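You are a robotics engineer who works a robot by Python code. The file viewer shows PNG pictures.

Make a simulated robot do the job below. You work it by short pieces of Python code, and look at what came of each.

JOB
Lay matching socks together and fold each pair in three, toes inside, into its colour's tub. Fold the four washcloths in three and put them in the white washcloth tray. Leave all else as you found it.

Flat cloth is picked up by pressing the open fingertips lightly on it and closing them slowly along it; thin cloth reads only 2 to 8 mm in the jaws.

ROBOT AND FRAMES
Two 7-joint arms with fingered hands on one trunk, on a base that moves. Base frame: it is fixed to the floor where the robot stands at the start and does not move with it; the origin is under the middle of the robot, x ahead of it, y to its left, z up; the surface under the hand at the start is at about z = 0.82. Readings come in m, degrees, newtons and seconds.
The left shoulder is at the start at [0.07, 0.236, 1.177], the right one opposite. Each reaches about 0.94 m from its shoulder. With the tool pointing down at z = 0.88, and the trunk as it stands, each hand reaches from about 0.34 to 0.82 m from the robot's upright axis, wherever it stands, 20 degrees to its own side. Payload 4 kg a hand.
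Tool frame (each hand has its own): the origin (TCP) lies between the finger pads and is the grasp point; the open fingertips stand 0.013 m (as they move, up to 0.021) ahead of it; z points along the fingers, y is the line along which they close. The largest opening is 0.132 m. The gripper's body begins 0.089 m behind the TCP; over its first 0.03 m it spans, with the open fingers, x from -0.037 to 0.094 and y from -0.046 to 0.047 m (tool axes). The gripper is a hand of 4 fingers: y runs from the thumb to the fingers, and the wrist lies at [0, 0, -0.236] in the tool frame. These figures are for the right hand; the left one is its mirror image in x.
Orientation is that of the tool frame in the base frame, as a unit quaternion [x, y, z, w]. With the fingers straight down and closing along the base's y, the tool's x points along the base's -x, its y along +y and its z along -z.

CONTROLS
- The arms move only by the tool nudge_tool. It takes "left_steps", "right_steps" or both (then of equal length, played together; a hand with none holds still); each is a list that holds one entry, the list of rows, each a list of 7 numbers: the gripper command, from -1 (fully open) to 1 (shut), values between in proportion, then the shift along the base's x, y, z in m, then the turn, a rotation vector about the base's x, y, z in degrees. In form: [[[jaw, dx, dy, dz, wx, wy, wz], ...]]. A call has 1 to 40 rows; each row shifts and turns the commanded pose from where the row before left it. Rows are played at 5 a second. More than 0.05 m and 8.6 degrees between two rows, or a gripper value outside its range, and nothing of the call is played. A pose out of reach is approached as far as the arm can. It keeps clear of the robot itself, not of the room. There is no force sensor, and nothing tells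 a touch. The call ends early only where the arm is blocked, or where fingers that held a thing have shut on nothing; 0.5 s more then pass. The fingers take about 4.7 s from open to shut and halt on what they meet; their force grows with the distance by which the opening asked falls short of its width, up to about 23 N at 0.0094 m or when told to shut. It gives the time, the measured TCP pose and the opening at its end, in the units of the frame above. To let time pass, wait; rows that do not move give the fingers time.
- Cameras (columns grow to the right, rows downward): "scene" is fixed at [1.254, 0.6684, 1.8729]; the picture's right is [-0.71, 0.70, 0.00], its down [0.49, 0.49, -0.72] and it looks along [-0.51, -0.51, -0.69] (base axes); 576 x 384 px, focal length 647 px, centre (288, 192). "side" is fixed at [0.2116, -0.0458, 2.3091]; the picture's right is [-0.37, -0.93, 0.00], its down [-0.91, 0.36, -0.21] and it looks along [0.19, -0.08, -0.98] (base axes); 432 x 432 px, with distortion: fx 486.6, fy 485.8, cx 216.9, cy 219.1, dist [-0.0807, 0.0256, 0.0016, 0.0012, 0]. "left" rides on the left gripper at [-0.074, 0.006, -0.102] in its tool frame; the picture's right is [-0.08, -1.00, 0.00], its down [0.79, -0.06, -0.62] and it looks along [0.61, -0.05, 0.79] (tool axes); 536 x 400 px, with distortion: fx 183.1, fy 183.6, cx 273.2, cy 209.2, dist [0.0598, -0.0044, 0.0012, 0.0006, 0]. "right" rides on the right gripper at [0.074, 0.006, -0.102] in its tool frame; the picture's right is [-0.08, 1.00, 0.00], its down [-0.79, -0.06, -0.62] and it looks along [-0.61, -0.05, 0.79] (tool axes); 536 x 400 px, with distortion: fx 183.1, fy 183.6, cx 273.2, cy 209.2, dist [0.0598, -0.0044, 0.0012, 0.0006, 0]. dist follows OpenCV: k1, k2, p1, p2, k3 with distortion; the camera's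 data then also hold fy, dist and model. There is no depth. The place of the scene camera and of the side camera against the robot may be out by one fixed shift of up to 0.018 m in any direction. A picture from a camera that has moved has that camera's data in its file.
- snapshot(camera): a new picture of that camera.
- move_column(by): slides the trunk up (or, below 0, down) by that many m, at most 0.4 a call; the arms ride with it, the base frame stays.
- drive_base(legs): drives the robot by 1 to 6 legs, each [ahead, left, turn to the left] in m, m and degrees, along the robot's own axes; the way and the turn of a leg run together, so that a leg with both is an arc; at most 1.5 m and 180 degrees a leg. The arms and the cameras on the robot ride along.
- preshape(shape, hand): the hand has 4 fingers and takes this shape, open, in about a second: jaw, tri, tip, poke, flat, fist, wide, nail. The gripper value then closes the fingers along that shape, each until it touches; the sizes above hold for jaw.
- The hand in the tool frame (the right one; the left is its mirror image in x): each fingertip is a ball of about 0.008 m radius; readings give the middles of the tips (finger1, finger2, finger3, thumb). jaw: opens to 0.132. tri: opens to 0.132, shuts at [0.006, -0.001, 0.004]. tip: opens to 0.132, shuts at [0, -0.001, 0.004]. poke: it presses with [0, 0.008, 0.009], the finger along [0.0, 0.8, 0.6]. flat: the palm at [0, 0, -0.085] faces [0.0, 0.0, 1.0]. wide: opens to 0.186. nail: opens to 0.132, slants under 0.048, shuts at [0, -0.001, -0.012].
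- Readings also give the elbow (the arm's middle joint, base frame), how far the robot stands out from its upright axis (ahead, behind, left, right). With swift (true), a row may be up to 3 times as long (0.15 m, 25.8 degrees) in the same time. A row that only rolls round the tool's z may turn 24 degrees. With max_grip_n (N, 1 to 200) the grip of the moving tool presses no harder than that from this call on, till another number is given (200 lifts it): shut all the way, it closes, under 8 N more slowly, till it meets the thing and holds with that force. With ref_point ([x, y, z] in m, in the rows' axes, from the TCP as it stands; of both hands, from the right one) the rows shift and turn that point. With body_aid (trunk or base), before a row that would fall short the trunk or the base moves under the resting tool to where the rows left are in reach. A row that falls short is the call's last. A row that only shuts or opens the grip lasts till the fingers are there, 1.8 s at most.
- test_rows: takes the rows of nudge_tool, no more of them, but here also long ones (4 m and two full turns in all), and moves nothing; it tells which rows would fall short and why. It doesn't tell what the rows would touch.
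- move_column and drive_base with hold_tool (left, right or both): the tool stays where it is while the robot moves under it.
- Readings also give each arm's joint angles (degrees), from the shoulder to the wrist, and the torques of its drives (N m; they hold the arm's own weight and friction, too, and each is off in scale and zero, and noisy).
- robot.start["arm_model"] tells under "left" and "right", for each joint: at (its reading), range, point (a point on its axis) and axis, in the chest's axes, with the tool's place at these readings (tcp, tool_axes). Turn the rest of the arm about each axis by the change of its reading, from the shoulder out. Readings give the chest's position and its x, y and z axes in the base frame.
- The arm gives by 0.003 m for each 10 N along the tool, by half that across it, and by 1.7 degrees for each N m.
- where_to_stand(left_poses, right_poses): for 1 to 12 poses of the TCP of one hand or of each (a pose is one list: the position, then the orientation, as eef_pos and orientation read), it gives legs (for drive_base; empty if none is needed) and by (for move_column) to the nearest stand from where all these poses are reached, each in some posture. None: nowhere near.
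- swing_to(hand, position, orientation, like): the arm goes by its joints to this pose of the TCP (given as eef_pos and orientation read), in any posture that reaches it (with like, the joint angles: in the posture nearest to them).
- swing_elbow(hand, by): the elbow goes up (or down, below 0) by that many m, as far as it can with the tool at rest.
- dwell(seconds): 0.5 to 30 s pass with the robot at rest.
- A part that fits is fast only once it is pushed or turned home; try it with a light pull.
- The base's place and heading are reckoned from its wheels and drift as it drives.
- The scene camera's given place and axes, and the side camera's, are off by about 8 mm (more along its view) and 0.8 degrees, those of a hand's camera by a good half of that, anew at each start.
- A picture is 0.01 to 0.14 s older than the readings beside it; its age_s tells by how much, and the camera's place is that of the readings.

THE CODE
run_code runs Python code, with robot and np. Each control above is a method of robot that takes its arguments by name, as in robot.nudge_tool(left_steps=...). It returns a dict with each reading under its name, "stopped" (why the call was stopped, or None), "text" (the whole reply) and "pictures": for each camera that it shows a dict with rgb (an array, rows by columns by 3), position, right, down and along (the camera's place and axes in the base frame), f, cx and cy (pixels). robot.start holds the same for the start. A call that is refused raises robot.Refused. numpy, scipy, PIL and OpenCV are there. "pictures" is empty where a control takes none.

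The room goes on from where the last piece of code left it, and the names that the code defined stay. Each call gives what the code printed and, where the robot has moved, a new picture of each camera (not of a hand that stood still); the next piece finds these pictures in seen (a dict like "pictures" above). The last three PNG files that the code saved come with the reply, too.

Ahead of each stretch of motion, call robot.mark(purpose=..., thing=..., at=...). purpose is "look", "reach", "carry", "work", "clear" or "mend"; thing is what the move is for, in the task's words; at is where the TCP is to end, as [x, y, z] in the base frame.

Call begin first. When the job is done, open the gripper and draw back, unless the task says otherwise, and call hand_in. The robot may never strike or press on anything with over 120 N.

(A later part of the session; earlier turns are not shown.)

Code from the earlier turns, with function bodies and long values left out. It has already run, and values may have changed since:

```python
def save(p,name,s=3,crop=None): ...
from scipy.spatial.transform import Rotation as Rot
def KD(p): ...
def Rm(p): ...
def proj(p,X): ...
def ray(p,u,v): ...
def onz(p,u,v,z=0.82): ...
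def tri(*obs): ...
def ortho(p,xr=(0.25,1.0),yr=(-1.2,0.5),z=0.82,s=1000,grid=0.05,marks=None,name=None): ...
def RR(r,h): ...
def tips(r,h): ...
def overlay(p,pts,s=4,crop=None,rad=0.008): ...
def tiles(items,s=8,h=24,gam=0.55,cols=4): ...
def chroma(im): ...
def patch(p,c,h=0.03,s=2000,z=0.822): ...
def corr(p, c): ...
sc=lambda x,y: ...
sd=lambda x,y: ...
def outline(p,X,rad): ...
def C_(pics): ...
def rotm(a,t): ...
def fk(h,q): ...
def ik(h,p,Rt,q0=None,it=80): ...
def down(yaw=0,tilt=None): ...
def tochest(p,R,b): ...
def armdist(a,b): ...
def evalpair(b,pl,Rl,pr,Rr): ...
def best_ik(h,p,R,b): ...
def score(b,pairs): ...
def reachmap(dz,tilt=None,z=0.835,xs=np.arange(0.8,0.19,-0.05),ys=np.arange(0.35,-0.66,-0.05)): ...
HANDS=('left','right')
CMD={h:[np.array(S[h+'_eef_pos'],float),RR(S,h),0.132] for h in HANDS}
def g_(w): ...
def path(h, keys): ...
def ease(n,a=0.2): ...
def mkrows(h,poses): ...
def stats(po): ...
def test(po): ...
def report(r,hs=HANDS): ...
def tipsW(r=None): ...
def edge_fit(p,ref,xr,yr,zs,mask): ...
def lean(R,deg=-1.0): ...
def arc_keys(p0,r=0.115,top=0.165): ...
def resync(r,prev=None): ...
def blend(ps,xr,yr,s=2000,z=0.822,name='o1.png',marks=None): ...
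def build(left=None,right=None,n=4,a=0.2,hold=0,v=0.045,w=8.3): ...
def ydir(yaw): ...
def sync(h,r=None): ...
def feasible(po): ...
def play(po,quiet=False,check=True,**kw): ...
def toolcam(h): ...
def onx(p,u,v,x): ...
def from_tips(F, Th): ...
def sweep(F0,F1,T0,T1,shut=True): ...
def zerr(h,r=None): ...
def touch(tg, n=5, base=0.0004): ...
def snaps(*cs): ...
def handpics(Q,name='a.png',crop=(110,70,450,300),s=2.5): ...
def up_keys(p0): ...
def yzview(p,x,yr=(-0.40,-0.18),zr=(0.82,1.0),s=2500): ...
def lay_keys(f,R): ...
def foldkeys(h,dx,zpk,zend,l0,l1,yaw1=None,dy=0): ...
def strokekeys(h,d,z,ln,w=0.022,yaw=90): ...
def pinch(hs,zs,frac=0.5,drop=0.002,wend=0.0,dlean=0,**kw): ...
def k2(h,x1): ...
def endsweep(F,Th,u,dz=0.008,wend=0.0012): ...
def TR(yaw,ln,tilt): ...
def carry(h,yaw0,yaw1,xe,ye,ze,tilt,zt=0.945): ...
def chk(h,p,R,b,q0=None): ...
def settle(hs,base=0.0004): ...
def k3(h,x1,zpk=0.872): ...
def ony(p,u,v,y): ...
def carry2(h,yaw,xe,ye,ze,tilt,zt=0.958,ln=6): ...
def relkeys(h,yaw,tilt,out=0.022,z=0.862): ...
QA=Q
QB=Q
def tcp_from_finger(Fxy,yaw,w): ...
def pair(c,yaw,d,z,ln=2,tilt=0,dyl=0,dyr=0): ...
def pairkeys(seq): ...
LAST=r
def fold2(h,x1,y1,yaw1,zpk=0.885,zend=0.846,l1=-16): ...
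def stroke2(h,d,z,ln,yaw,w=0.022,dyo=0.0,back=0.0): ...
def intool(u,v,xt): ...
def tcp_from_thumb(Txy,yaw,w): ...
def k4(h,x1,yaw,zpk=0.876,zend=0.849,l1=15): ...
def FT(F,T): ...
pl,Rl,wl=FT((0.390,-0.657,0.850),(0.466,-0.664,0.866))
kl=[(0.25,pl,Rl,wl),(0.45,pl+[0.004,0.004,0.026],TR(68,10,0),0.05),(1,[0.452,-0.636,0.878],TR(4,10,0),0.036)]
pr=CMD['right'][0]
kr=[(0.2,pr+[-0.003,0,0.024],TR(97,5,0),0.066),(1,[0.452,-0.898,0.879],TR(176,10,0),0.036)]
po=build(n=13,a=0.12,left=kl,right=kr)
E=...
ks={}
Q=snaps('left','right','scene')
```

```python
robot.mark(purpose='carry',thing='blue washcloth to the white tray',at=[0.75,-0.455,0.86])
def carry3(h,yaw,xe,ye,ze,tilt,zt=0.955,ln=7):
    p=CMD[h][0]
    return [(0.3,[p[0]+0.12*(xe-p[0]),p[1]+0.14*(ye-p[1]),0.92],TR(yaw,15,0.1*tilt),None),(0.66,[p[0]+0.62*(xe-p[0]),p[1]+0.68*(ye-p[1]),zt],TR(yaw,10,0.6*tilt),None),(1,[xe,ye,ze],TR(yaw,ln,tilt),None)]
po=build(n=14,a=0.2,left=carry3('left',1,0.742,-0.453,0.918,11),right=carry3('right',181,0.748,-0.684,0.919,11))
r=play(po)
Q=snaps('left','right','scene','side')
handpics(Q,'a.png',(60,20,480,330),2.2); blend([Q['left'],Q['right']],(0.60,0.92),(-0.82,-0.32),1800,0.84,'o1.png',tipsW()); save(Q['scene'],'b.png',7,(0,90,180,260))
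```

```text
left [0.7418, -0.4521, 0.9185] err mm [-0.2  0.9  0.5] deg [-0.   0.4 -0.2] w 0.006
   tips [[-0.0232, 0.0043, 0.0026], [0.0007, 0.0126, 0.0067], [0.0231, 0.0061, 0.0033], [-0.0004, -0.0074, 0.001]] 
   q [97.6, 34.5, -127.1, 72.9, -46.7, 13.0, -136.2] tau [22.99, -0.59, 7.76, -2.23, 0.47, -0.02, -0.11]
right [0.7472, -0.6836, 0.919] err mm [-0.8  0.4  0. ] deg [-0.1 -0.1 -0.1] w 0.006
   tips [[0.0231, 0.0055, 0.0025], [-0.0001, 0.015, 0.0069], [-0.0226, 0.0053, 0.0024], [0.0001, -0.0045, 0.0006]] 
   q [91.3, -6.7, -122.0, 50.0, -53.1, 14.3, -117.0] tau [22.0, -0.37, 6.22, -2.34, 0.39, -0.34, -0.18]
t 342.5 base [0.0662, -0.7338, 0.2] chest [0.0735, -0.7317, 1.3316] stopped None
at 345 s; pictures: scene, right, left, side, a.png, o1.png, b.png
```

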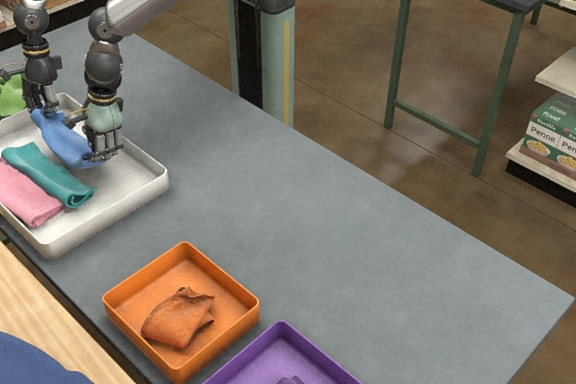

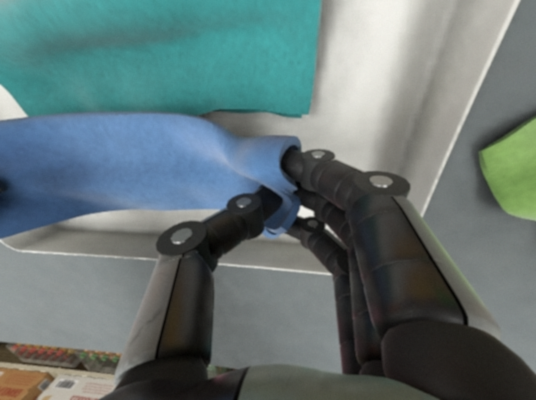

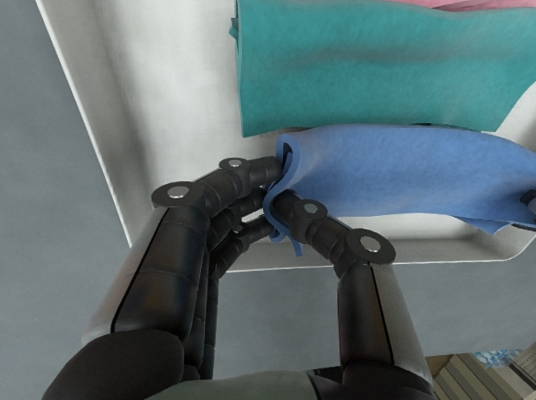

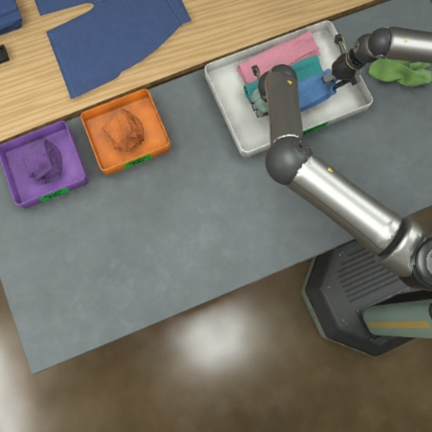

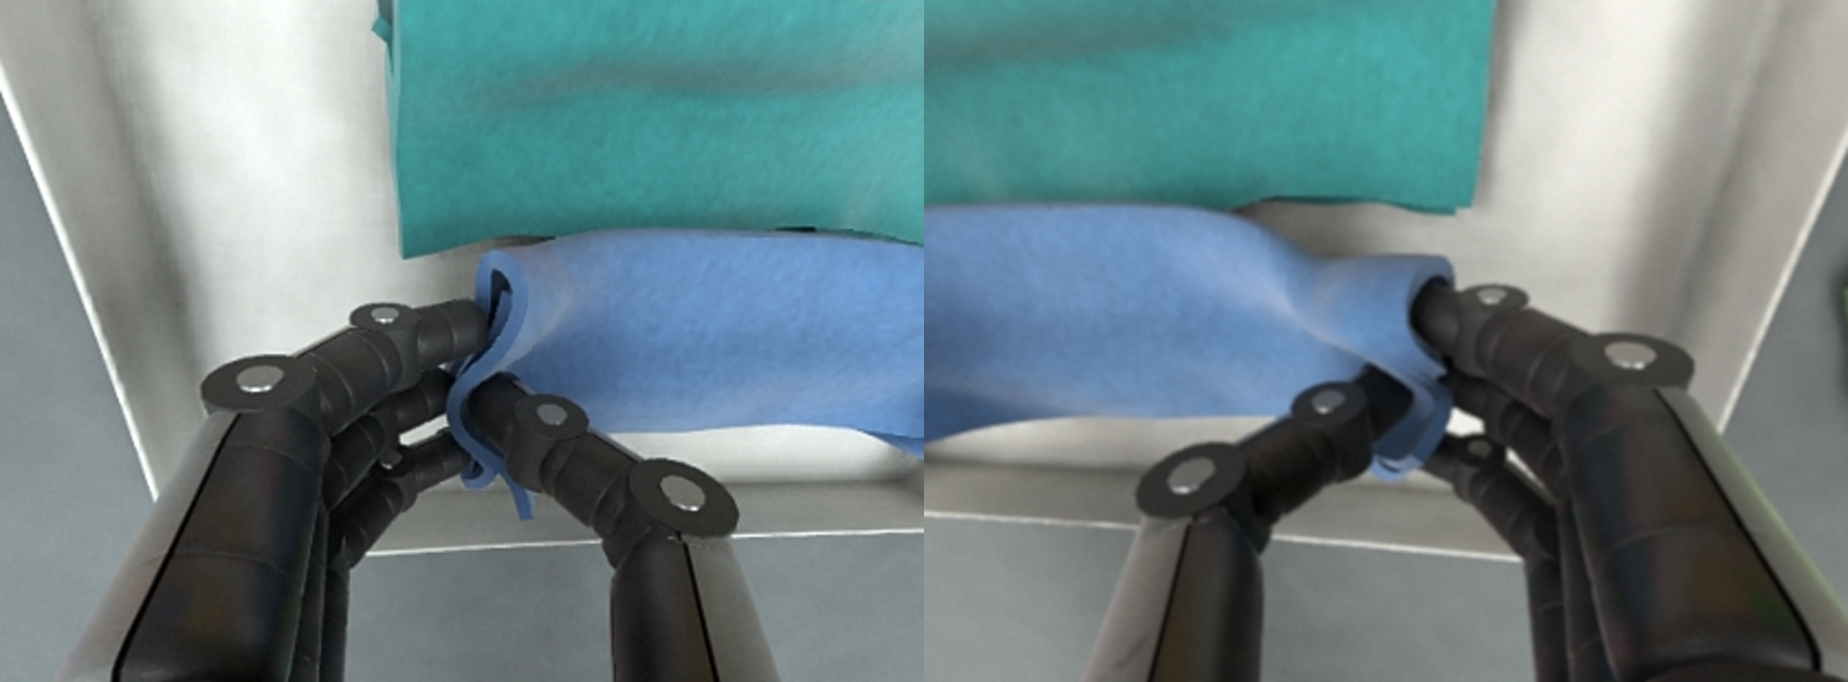

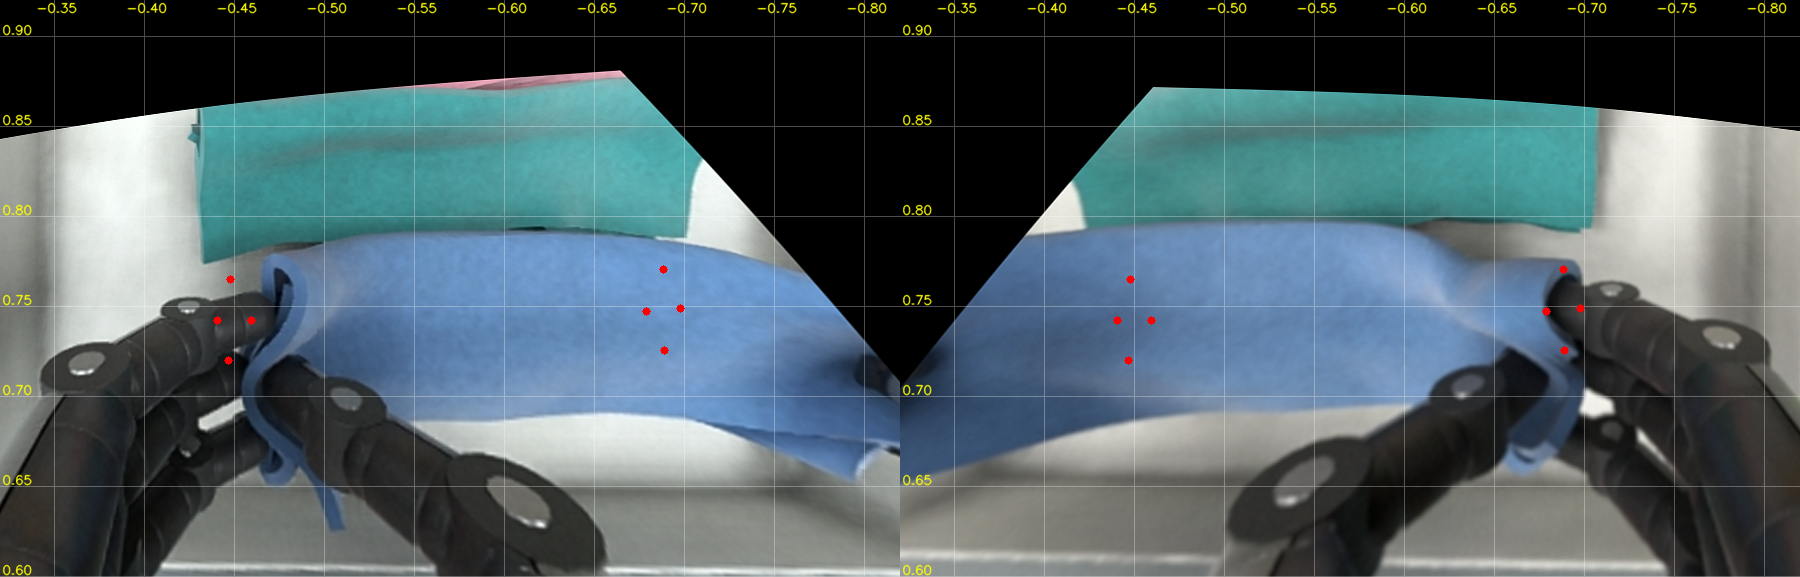

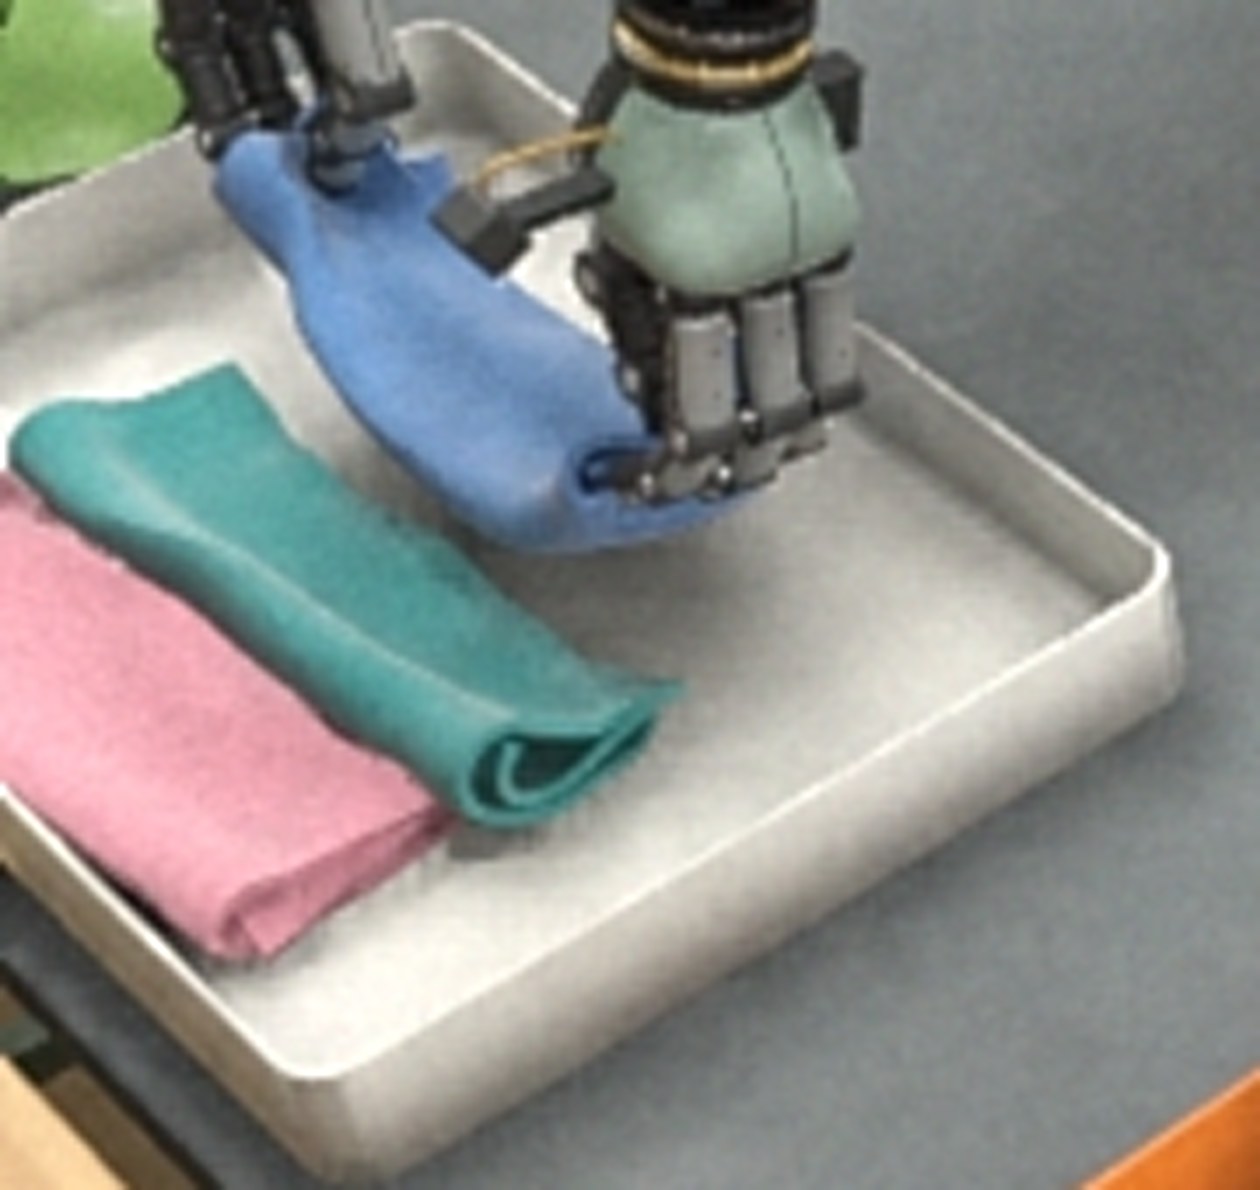

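```python
po=build(n=5,a=0.2,left=[(1,[0.753,-0.453,0.860],TR(1,6,14),None)],right=[(1,[0.758,-0.684,0.861],TR(181,6,14),None)])
r=play(po,quiet=True)
robot.mark(purpose='clear',thing='blue washcloth in the white tray',at=[0.753,-0.427,0.86])
r=play(build(n=10,a=0.1,hold=1,left=relkeys('left',1,14,0.028,0.856),right=relkeys('right',181,14,0.026,0.857)))
Q=snaps('left','right','scene')
handpics(Q,'a.png',(60,20,480,330),2.2); blend([Q['left'],Q['right']],(0.60,0.92),(-0.82,-0.32),1800,0.838,'o1.png',tipsW())
```

```text
left [0.7533, -0.4251, 0.8577] err mm [ 0.3 -0.1 -0.3] deg [-0.1  0.1  0.3] w 0.0431
   tips [[-0.0234, 0.0294, 0.0062], [0.0004, 0.0297, 0.0055], [0.0236, 0.0303, 0.0046], [0.0003, -0.0315, 0.0036]] 
   q [89.5, 32.7, -126.3, 66.4, -43.2, 6.0, -138.9] tau [23.18, 0.11, 6.81, -2.32, 0.56, -0.11, -0.05]
right [0.7576, -0.7104, 0.8587] err mm [-0.4 -0.4 -0.3] deg [-0.1  0.1  0. ] w 0.0443
   tips [[0.0234, 0.0302, 0.0063], [0.0006, 0.0296, 0.005], [-0.0232, 0.0292, 0.0048], [0.0003, -0.0314, 0.0045]] 
   q [84.8, -10.2, -128.1, 42.1, -50.6, 11.2, -118.3] tau [20.78, -2.09, 4.52, -3.01, 0.34, -0.32, -0.18]
t 353.5 base [0.0662, -0.7338, 0.2] chest [0.0736, -0.7317, 1.3324] stopped None
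at 354 s; pictures: scene, right, left, side, a.png, o1.png
```

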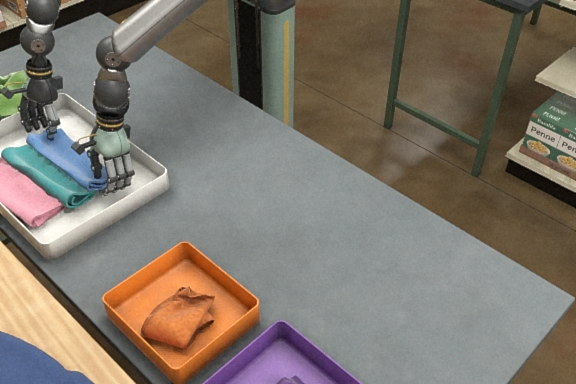

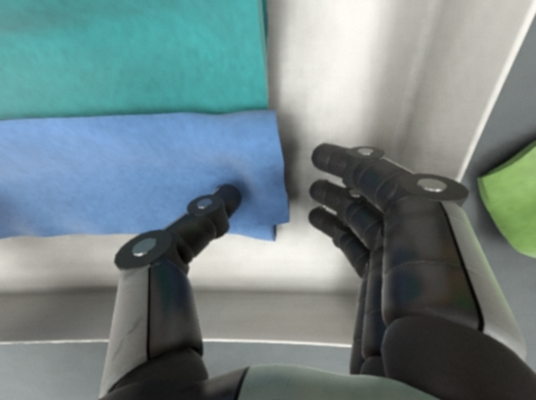

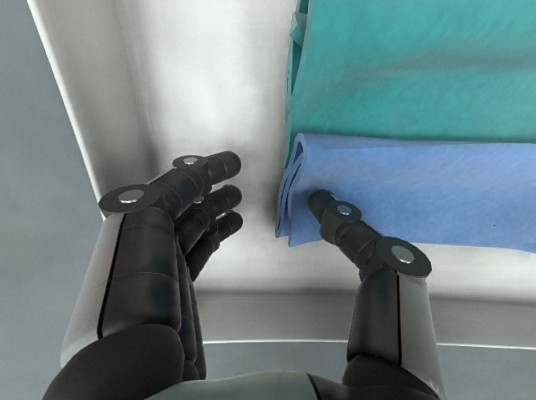

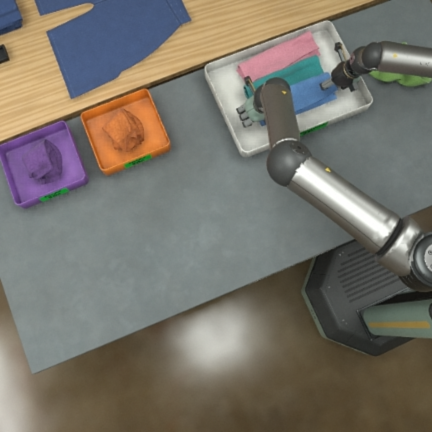

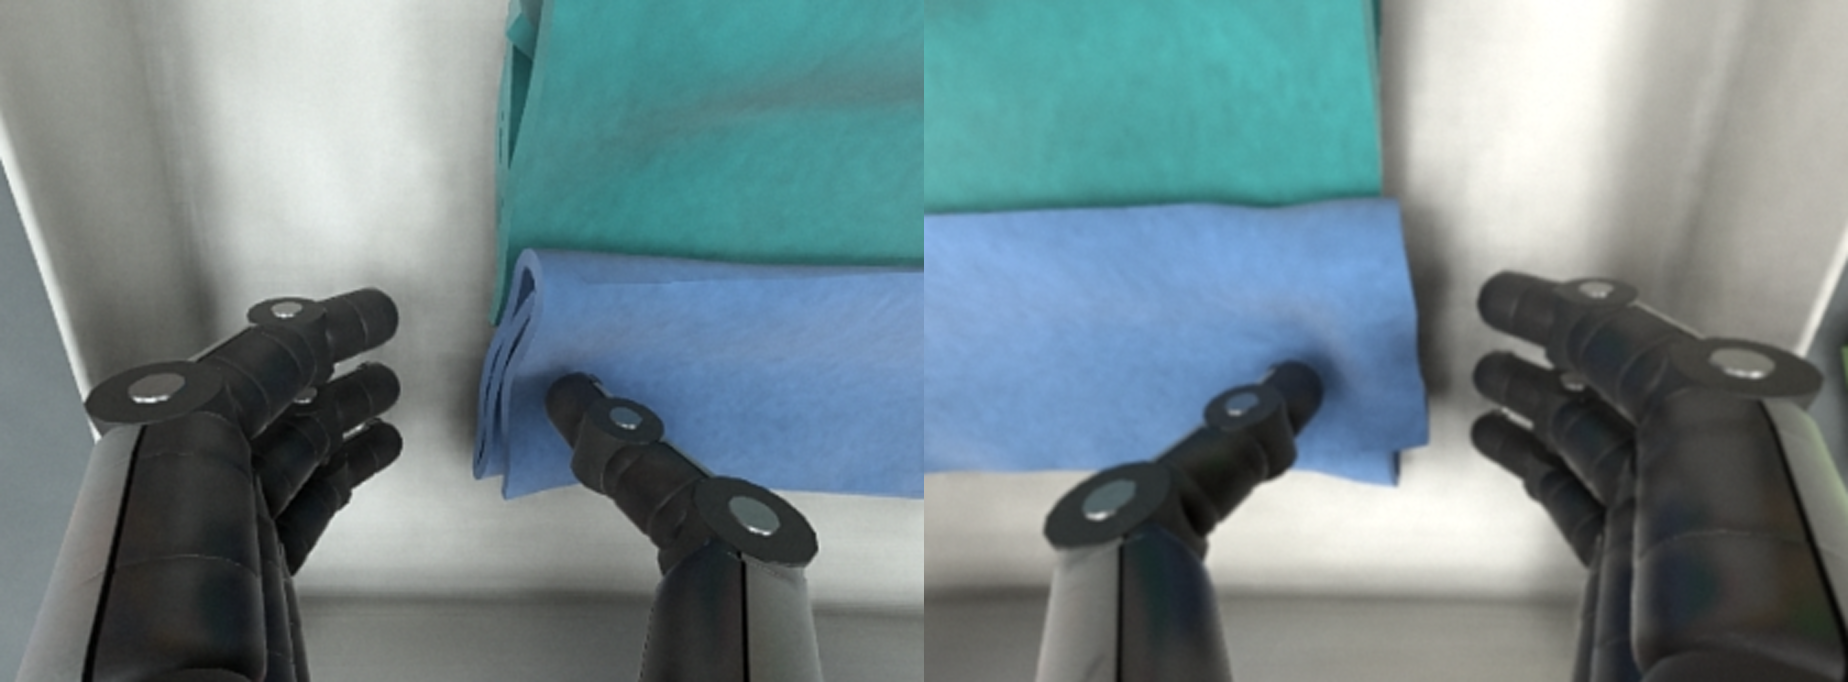

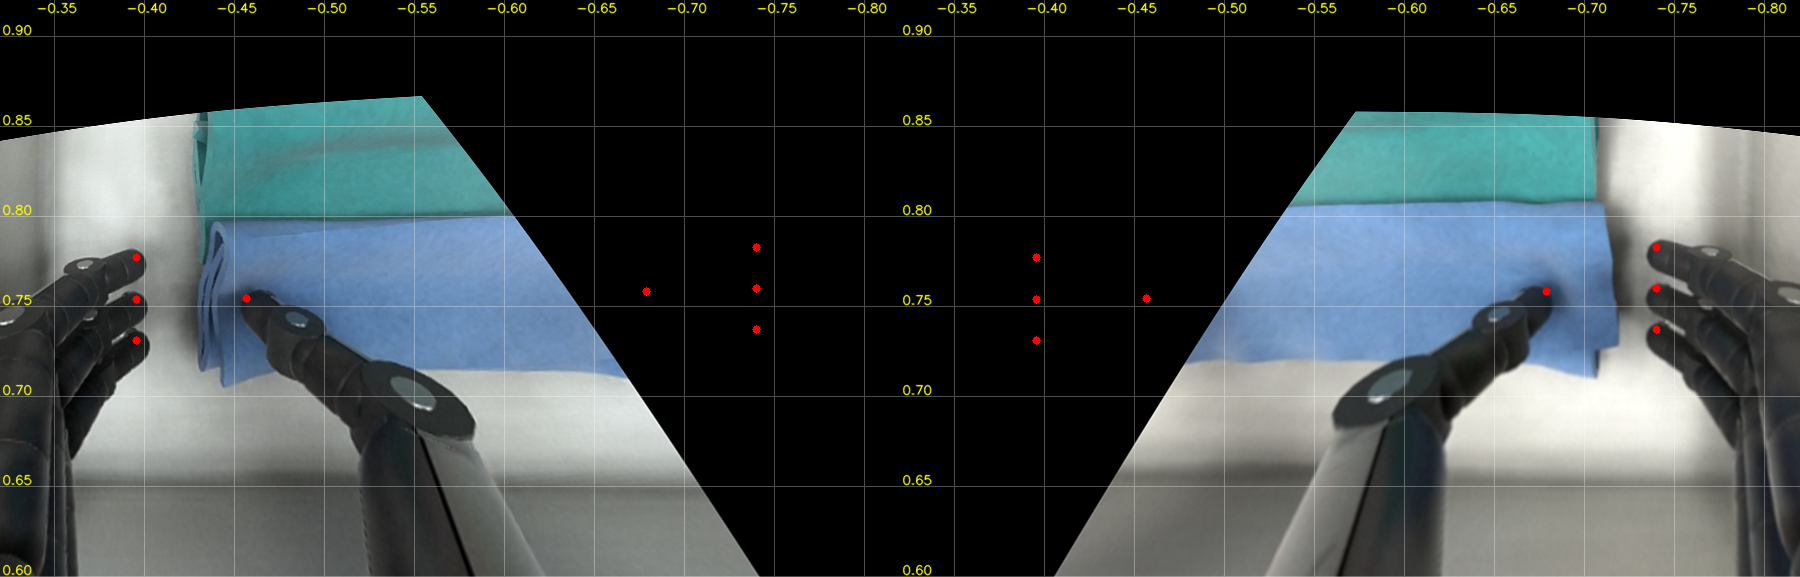

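```python
save(QB['left'],'a.png',6,(235,0,445,185))
save(QB['right'],'b.png',9,(40,100,190,230))
save(QA['left'],'c.png',10,(415,150,536,270))
print([np.round(p['position'],3) for p in (QB['left'],QB['right'],QA['left'],QA['right'])])
```

```text
[array([ 0.716, -0.852,  1.083]), array([ 0.602, -1.226,  1.1  ]), array([ 0.704, -0.562,  1.083]), array([ 0.761, -0.949,  1.1  ])]
at 354 s; pictures: a.png, b.png, c.png
```

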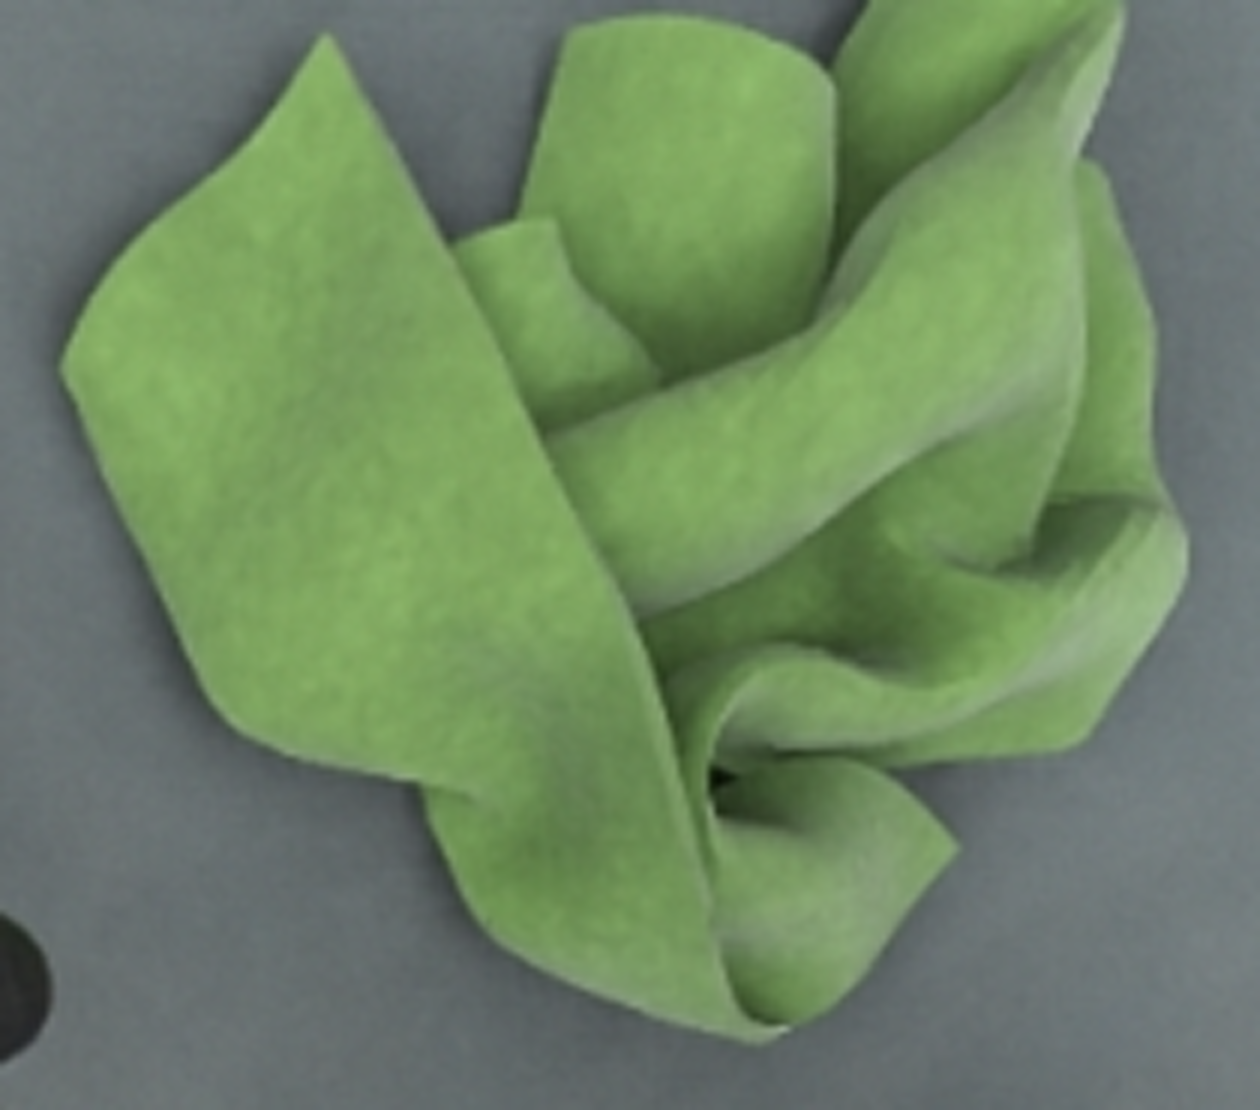

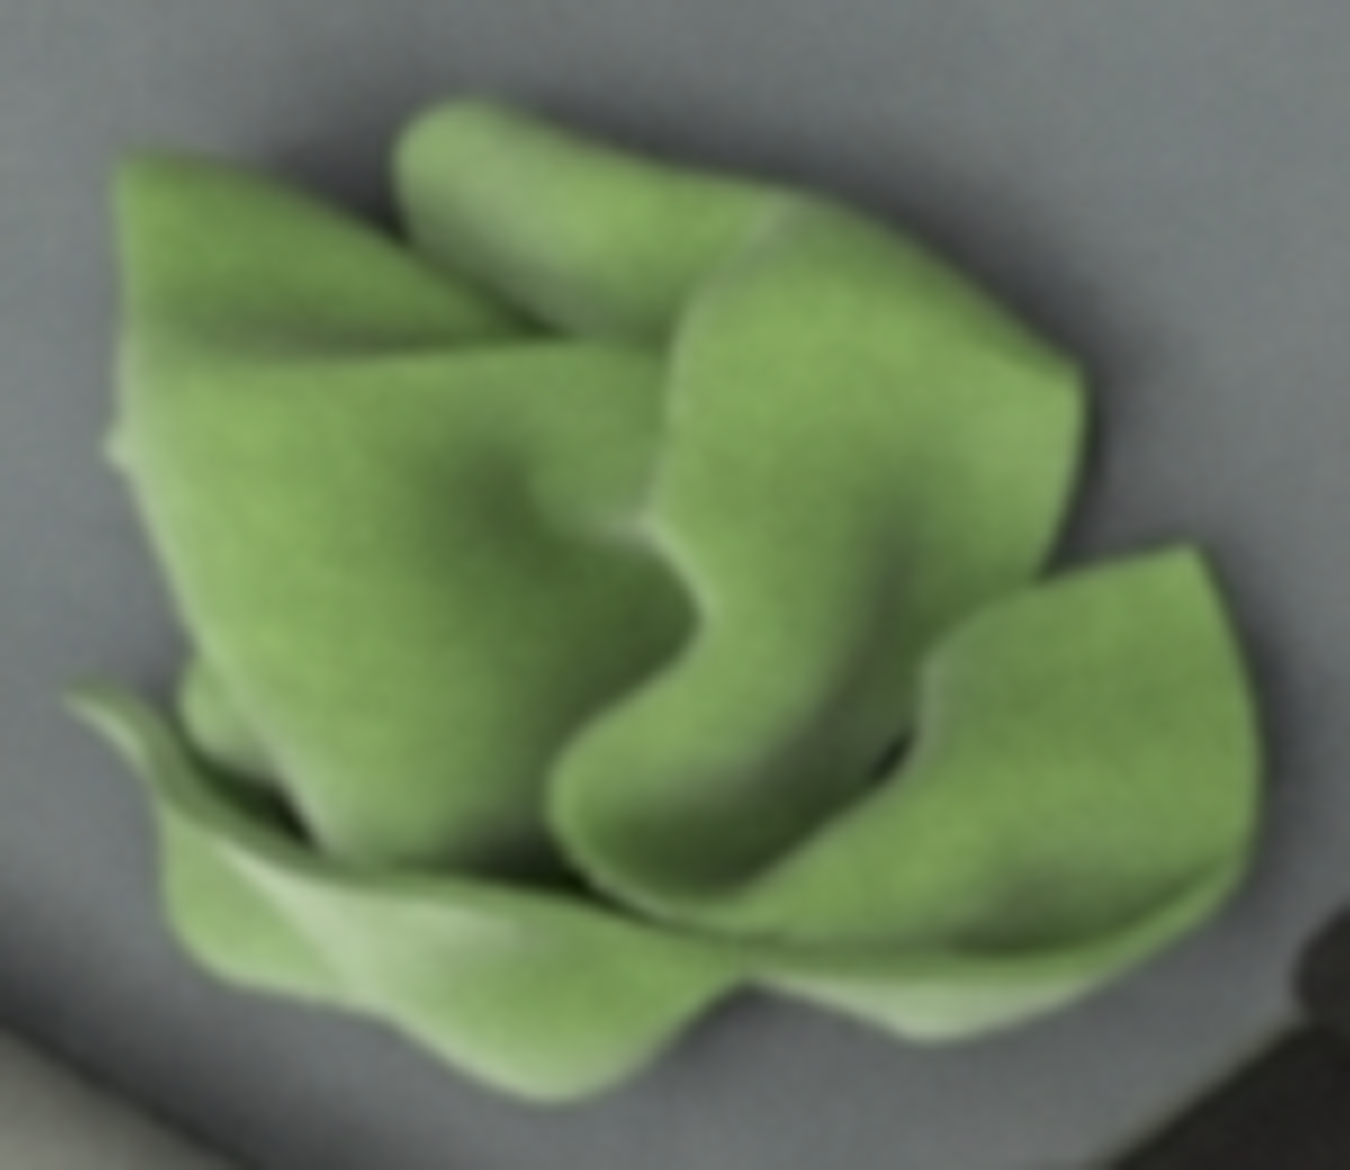

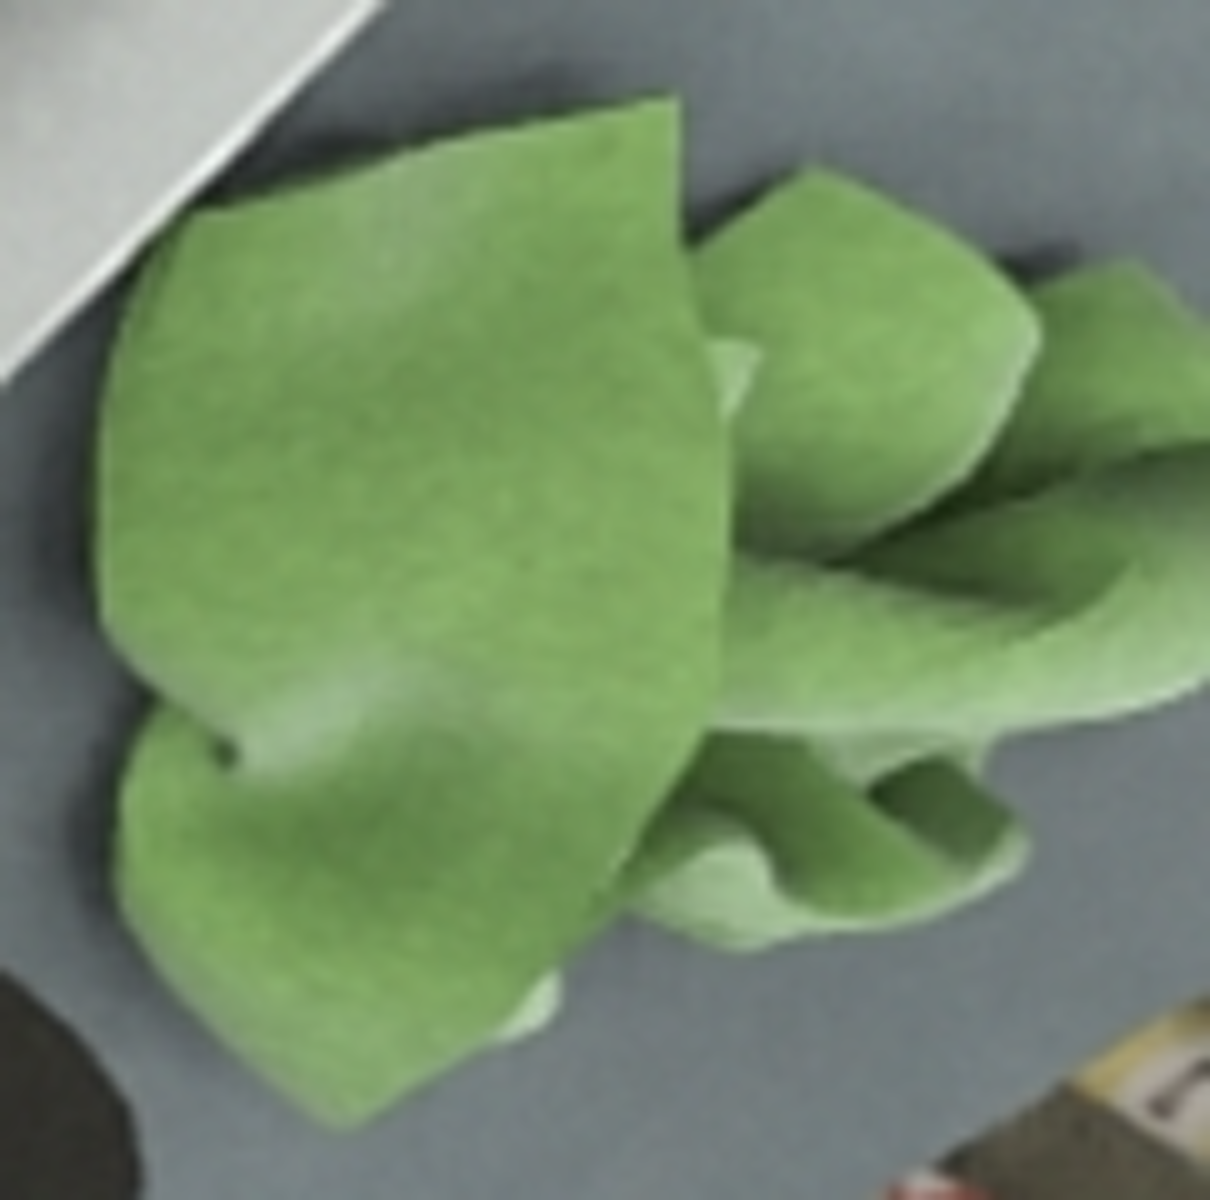

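```python
EL=np.array([(327,33),(390,135),(450,245),(500,345),(550,450),(600,560),(640,640),(672,740),(700,860),(725,970),(750,1020),(790,1027),(850,980),(905,905),(960,848)])/6+[235-.5,-.5]
ER=np.array([(65,695),(120,735),(165,800),(230,850),(330,880),(450,890),(600,915),(750,950),(900,965),(1050,960),(1180,910),(1245,860),(1260,780),(1240,670),(1192,545)])/9+[40-.5,100-.5]
ERd=np.vstack([np.linspace(ER[i],ER[i+1],12) for i in range(len(ER)-1)])
print('G1',tri((QB['left'],*EL[0]),(QB['right'],*ER[0]))); print('G2',tri((QB['left'],*EL[-1]),(QB['right'],*ER[-1])))
pts=[]
for k,(u,v) in enumerate(EL):
    c=[tri((QB['left'],u,v),(QB['right'],*q)) for q in ERd]
    sc=[e[0]+ (1 if not (0.815<X[2]<0.90) else 0)+0.004*abs(j/len(ERd)-k/len(EL)) for j,(X,e) in enumerate(c)]
    j=int(np.argmin(sc)); pts.append(c[j][0]); print(k,j,np.round(c[j][0],4),round(c[j][1][0],4))
pts=np.array(pts); print(np.cumsum(np.linalg.norm(np.diff(pts,axis=0),axis=1)).round(3))
print('G1 QA',tri((QA['left'],415+67.8-.5,150+9.7-.5),(QA['right'],720/3-.33,307/3-.33)))
print('side corner',tri((QB['left'],235+62/6-.5,368/6-.5),(QA['left'],415+19-.5,150+21-.5)))
print('small lobe',tri((QB['left'],235+553/6-.5,218/6-.5),(QA['left'],415+76-.5,150+34.5-.5)))
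print('lobe corner',tri((QB['left'],235+570/6-.5,30/6-.5),(QA['left'],415+81.5-.5,150+16.5-.5)))
```

```text
G1 (array([ 0.79920778, -0.88747144,  0.82521787]), [0.0003201403793830647, 0.0003201403793829021])
G2 (array([ 0.68152611, -1.0546225 ,  0.81736167]), [0.00021868473099895882, 0.00021868473099907304])
0 0 [ 0.7992 -0.8875  0.8252] 0.0003
1 7 [ 0.7868 -0.8979  0.8341] 0.0002
2 17 [ 0.7724 -0.9075  0.8447] 0.0001
3 27 [ 0.7588 -0.9154  0.8543] 0.0002
4 37 [ 0.7454 -0.9244  0.8618] 0.0
5 49 [ 0.7309 -0.9352  0.8649] 0.0
6 58 [ 0.7199 -0.9453  0.8649] 0.0001
7 69 [ 0.7045 -0.9561  0.8636] 0.0001
8 82 [ 0.684  -0.9682  0.8623] 0.0003
9 100 [ 0.6605 -0.9844  0.854 ] 0.0
10 114 [ 0.6464 -1.0006  0.8421] 0.0001
11 130 [ 0.6413 -1.0186  0.8302] 0.0
12 146 [ 0.6514 -1.034   0.8241] 0.0001
13 159 [ 0.6685 -1.0457  0.818 ] 0.0003
14 167 [ 0.6815 -1.0546  0.8174] 0.0002
[0.018 0.039 0.057 0.075 0.093 0.108 0.127 0.151 0.181 0.205 0.228 0.247
 0.268 0.284]
G1 QA (array([ 0.79801519, -0.89397025,  0.82539291]), [0.0006857887239983257, 0.0006857887239983575])
side corner (array([ 0.75544695, -0.8438411 ,  0.82437435]), [0.0004908695119327806, 0.0004908695119328633])
small lobe (array([ 0.77722303, -0.92546513,  0.83933403]), [0.0005089816955487823, 0.0005089816955484459])
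lobe corner (array([ 0.80359113, -0.92852848,  0.82192117]), [0.0003438699525821167, 0.00034386995258235394])
at 354 s; pictures: none, as the robot has not moved
```

```python
for b in [(0.13,-0.85,-25,0.158),(0.12,-0.83,-27,0.158),(0.11,-0.85,-25,0.158)]:
    print(b); res={}
    for h,p,R in [('left',(0.775,-0.90,0.84),TR(37,-20,0)),('left',(0.775,-0.90,0.92),TR(37,-15,0)),('right',(0.655,-1.028,0.83),TR(138,0,0))]:
        q,e,m,P=chk(h,p,R,b); res[h]=P; print('  ',h,p,round(e,4),round(m,1),np.round(np.degrees(q)))
    print('   dist',armdist(res['left'],res['right']))
print({k:v for k,v in LAST.items() if 'out' in k or 'stand' in k})
save(QB['right'],'a.png',4,(150,0,400,400))
```

```text
(0.13, -0.85, -25, 0.158)
   left (0.775, -0.9, 0.84) 0.0949 0.0 [  81.   -5. -147.   27.  -64.   56.  -77.]
   left (0.775, -0.9, 0.92) 0.0 10.8 [  95.    9. -136.   52.  -71.   35.  -76.]
   right (0.655, -1.028, 0.83) 0.0 13.7 [  79.   -9. -113.   52.  -66.    4.  -99.]
   dist 0.15243438265534562
(0.12, -0.83, -27, 0.158)
   left (0.775, -0.9, 0.84) 0.1461 0.0 [  82.   -5. -147.   28.  -57.   62.  -71.]
   left (0.775, -0.9, 0.92) 0.0 8.3 [  94.    7. -139.   47.  -71.   39.  -77.]
   right (0.655, -1.028, 0.83) 0.0 10.1 [  78.  -13. -114.   44.  -67.    7. -104.]
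   dist 0.14812814329340254
(0.11, -0.85, -25, 0.158)
   left (0.775, -0.9, 0.84) 0.1803 0.0 [  83.   -5. -147.   28.  -53.   64.  -69.]
   left (0.775, -0.9, 0.92) 0.0 5.3 [  93.    5. -142.   43.  -70.   42.  -80.]
   right (0.655, -1.028, 0.83) 0.0 9.0 [  78.  -14. -115.   42.  -67.    8. -103.]
   dist 0.1414176942064468
{"left joints allow a turn about the tool's z of": [40.0, -360.0], "right joints allow a turn about the tool's z of": [360.0, -70.0], 'stands out': [0.76, 0.29, 0.48, 0.3]}
at 354 s; pictures: a.png
```

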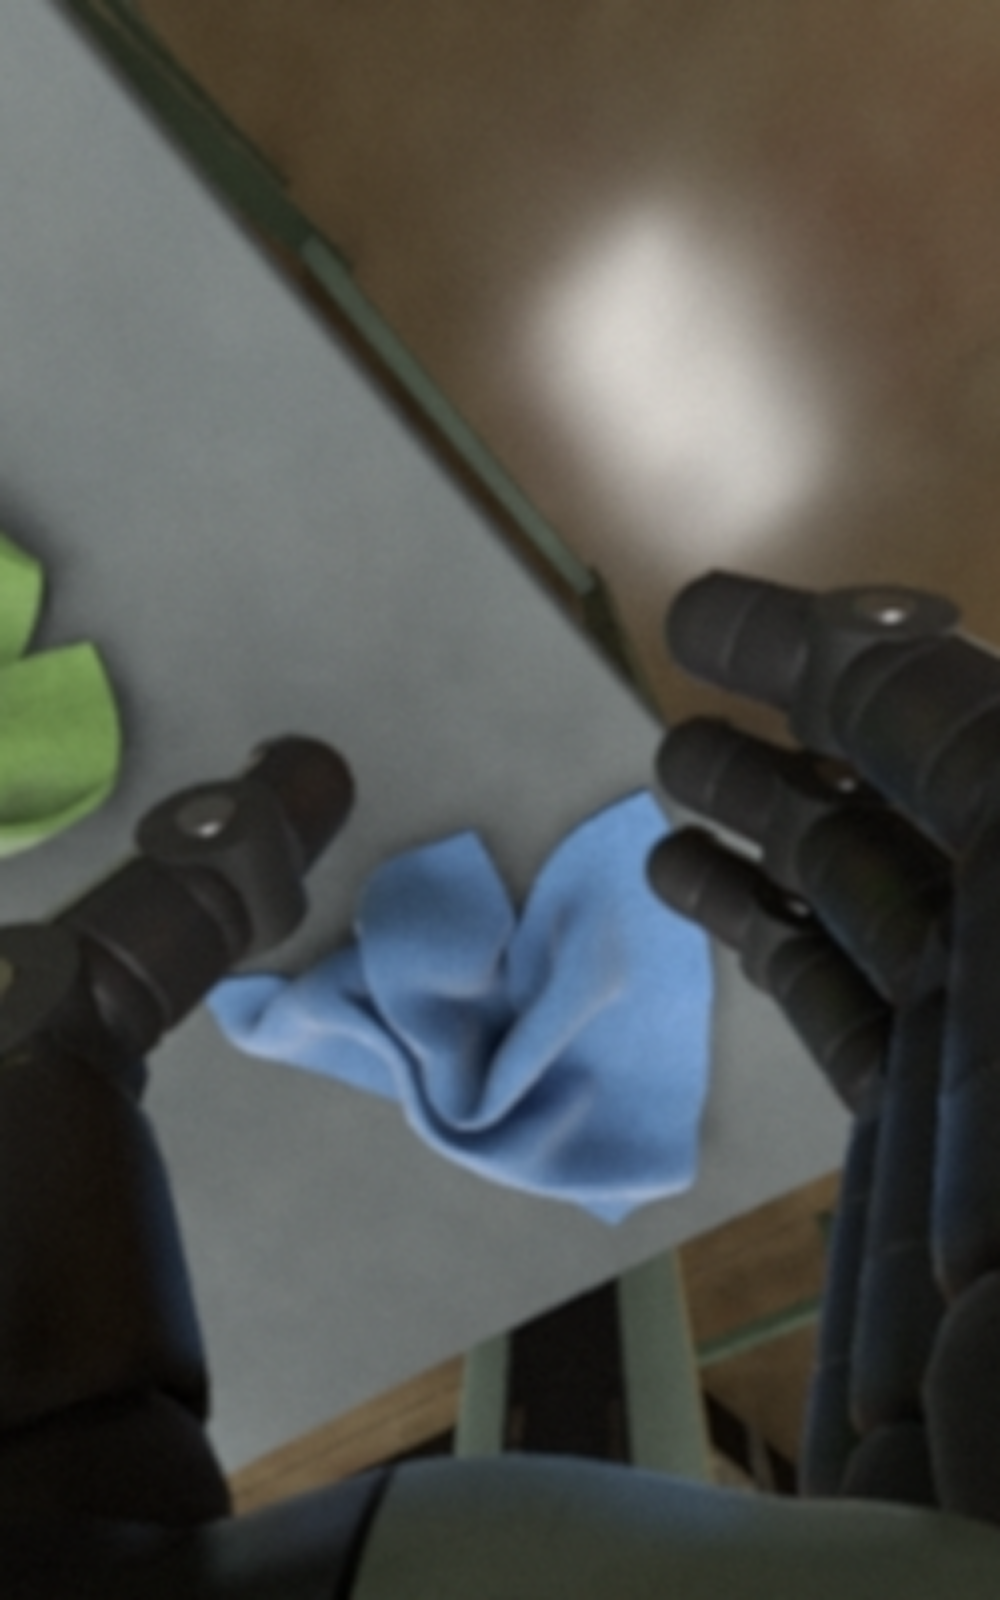

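```python
out=[]
for bx in (0.125,0.14):
  for by in (-0.84,-0.88,-0.92,-0.96):
    for hd in (0,-8,-16,-24):
        b=(bx,by,hd,0.158); ms=[]
        for h,p,R in [('left',(0.772,-0.897,0.838),TR(37,-12,0)),('right',(0.655,-1.028,0.83),TR(138,1,0))]:
            q,e,m,P=chk(h,p,R,b); ms.append(round(m,1) if e<1e-3 else -round(e*1000))
        out.append((min(ms),b,ms))
for o in sorted(out,key=lambda a:-a[0])[:12]: print(o)
```

```text
(np.float64(15.3), (0.125, -0.84, -24, 0.158), [np.float64(15.3), np.float64(16.9)])
(np.float64(14.9), (0.125, -0.92, -16, 0.158), [np.float64(14.9), np.float64(19.2)])
(np.float64(14.9), (0.14, -0.96, -16, 0.158), [np.float64(14.9), np.float64(15.9)])
(np.float64(14.8), (0.14, -0.88, -24, 0.158), [np.float64(15.2), np.float64(14.8)])
(np.float64(14.7), (0.14, -0.84, -24, 0.158), [np.float64(14.7), np.float64(19.4)])
(np.float64(14.4), (0.14, -0.92, -16, 0.158), [np.float64(14.4), np.float64(19.6)])
(np.float64(13.9), (0.125, -0.96, -16, 0.158), [np.float64(14.4), np.float64(13.9)])
(np.float64(13.8), (0.14, -0.88, -16, 0.158), [np.float64(13.8), np.float64(20.6)])
(np.float64(12.1), (0.125, -0.88, -24, 0.158), [np.float64(14.7), np.float64(12.1)])
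(np.float64(11.9), (0.14, -0.96, -8, 0.158), [np.float64(11.9), np.float64(20.5)])
(np.float64(9.6), (0.14, -0.92, -24, 0.158), [np.float64(15.5), np.float64(9.6)])
(np.float64(6.7), (0.125, -0.92, -24, 0.158), [np.float64(15.1), np.float64(6.7)])
at 354 s; pictures: none, as the robot has not moved
```

```python
robot.mark(purpose='reach',thing='green washcloth, two corners',at=[0.772,-0.897,0.84])
def rebase(p,R,b0,b1):
    # pose that rides with the base: given at stand b0, returned at stand b1
    Rz=Rot.from_euler('z',b1[2]-b0[2],degrees=True)
    return Rz.apply(np.array(p,float)-[b0[0],b0[1],0])+[b1[0],b1[1],0],Rz*R
b0=LAST['robot x, y, heading']; b1=(0.133,-0.842,-24)
pl,Rl=rebase((0.745,-0.885,0.945),TR(37,-4,0),b1,b0); pr,Rr_=rebase((0.635,-1.04,0.94),TR(138,1,0),b1,b0); print(pl,pr)
L=[(0.4,CMD['left'][0]+[-0.012,-0.012,0.062],TR(14,0,10),0.04),(1,pl,Rl,0.034)]
Rr=[(0.4,CMD['right'][0]+[-0.012,0.004,0.066],TR(178,2,10),0.04),(1,pr,Rr_,0.032)]
po=build(n=9,a=0.15,left=L,right=Rr); stats(po)
r=play(po,quiet=True)
QT=snaps('scene','side','left','right')
r=robot.drive_base(legs=[[0.084,-0.094,-23.4]]); LAST=r; resync(r); report(r)
Q=snaps('left','right','scene','side'); QD=Q
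handpics(Q,'a.png',(60,20,480,330),2.2); save(Q['scene'],'b.png',7,(0,90,180,260))
```

```text
[ 0.6420442  -0.52214827  0.945     ] [ 0.60524906 -0.70861842  0.94      ]
left 12 rows, max step 0.028 m 8.0 deg
right 12 rows, max step 0.031 m 3.1 deg
left [0.7414, -0.8781, 0.9452] err mm [0. 0. 0.] deg [0. 0. 0.] w 0.0338
   tips [[-0.0229, 0.0266, 0.0051], [0.0, 0.0247, 0.0054], [0.0228, 0.0252, 0.005], [0.0005, -0.0266, 0.0042]] 
   q [98.0, 28.4, -116.7, 83.2, -71.7, 11.3, -64.6] tau [22.49, 0.74, 8.16, -0.74, -0.1, -0.01, -0.04]
right [0.6329, -1.0352, 0.9401] err mm [0. 0. 0.] deg [0. 0. 0.] w 0.0322
   tips [[0.0227, 0.024, 0.0044], [0.0001, 0.0246, 0.0045], [-0.0227, 0.0245, 0.0059], [-0.0001, -0.0263, 0.0037]] 
   q [94.2, 3.7, -110.3, 80.1, -69.8, 7.3, -85.3] tau [20.15, -0.39, 8.45, -0.19, 0.13, -0.27, -0.11]
t 358.6 base [0.1326, -0.8418, -23.4] chest [0.1359, -0.8468, 1.3285] stopped None
at 359 s; pictures: scene, right, left, side, a.png, b.png
```

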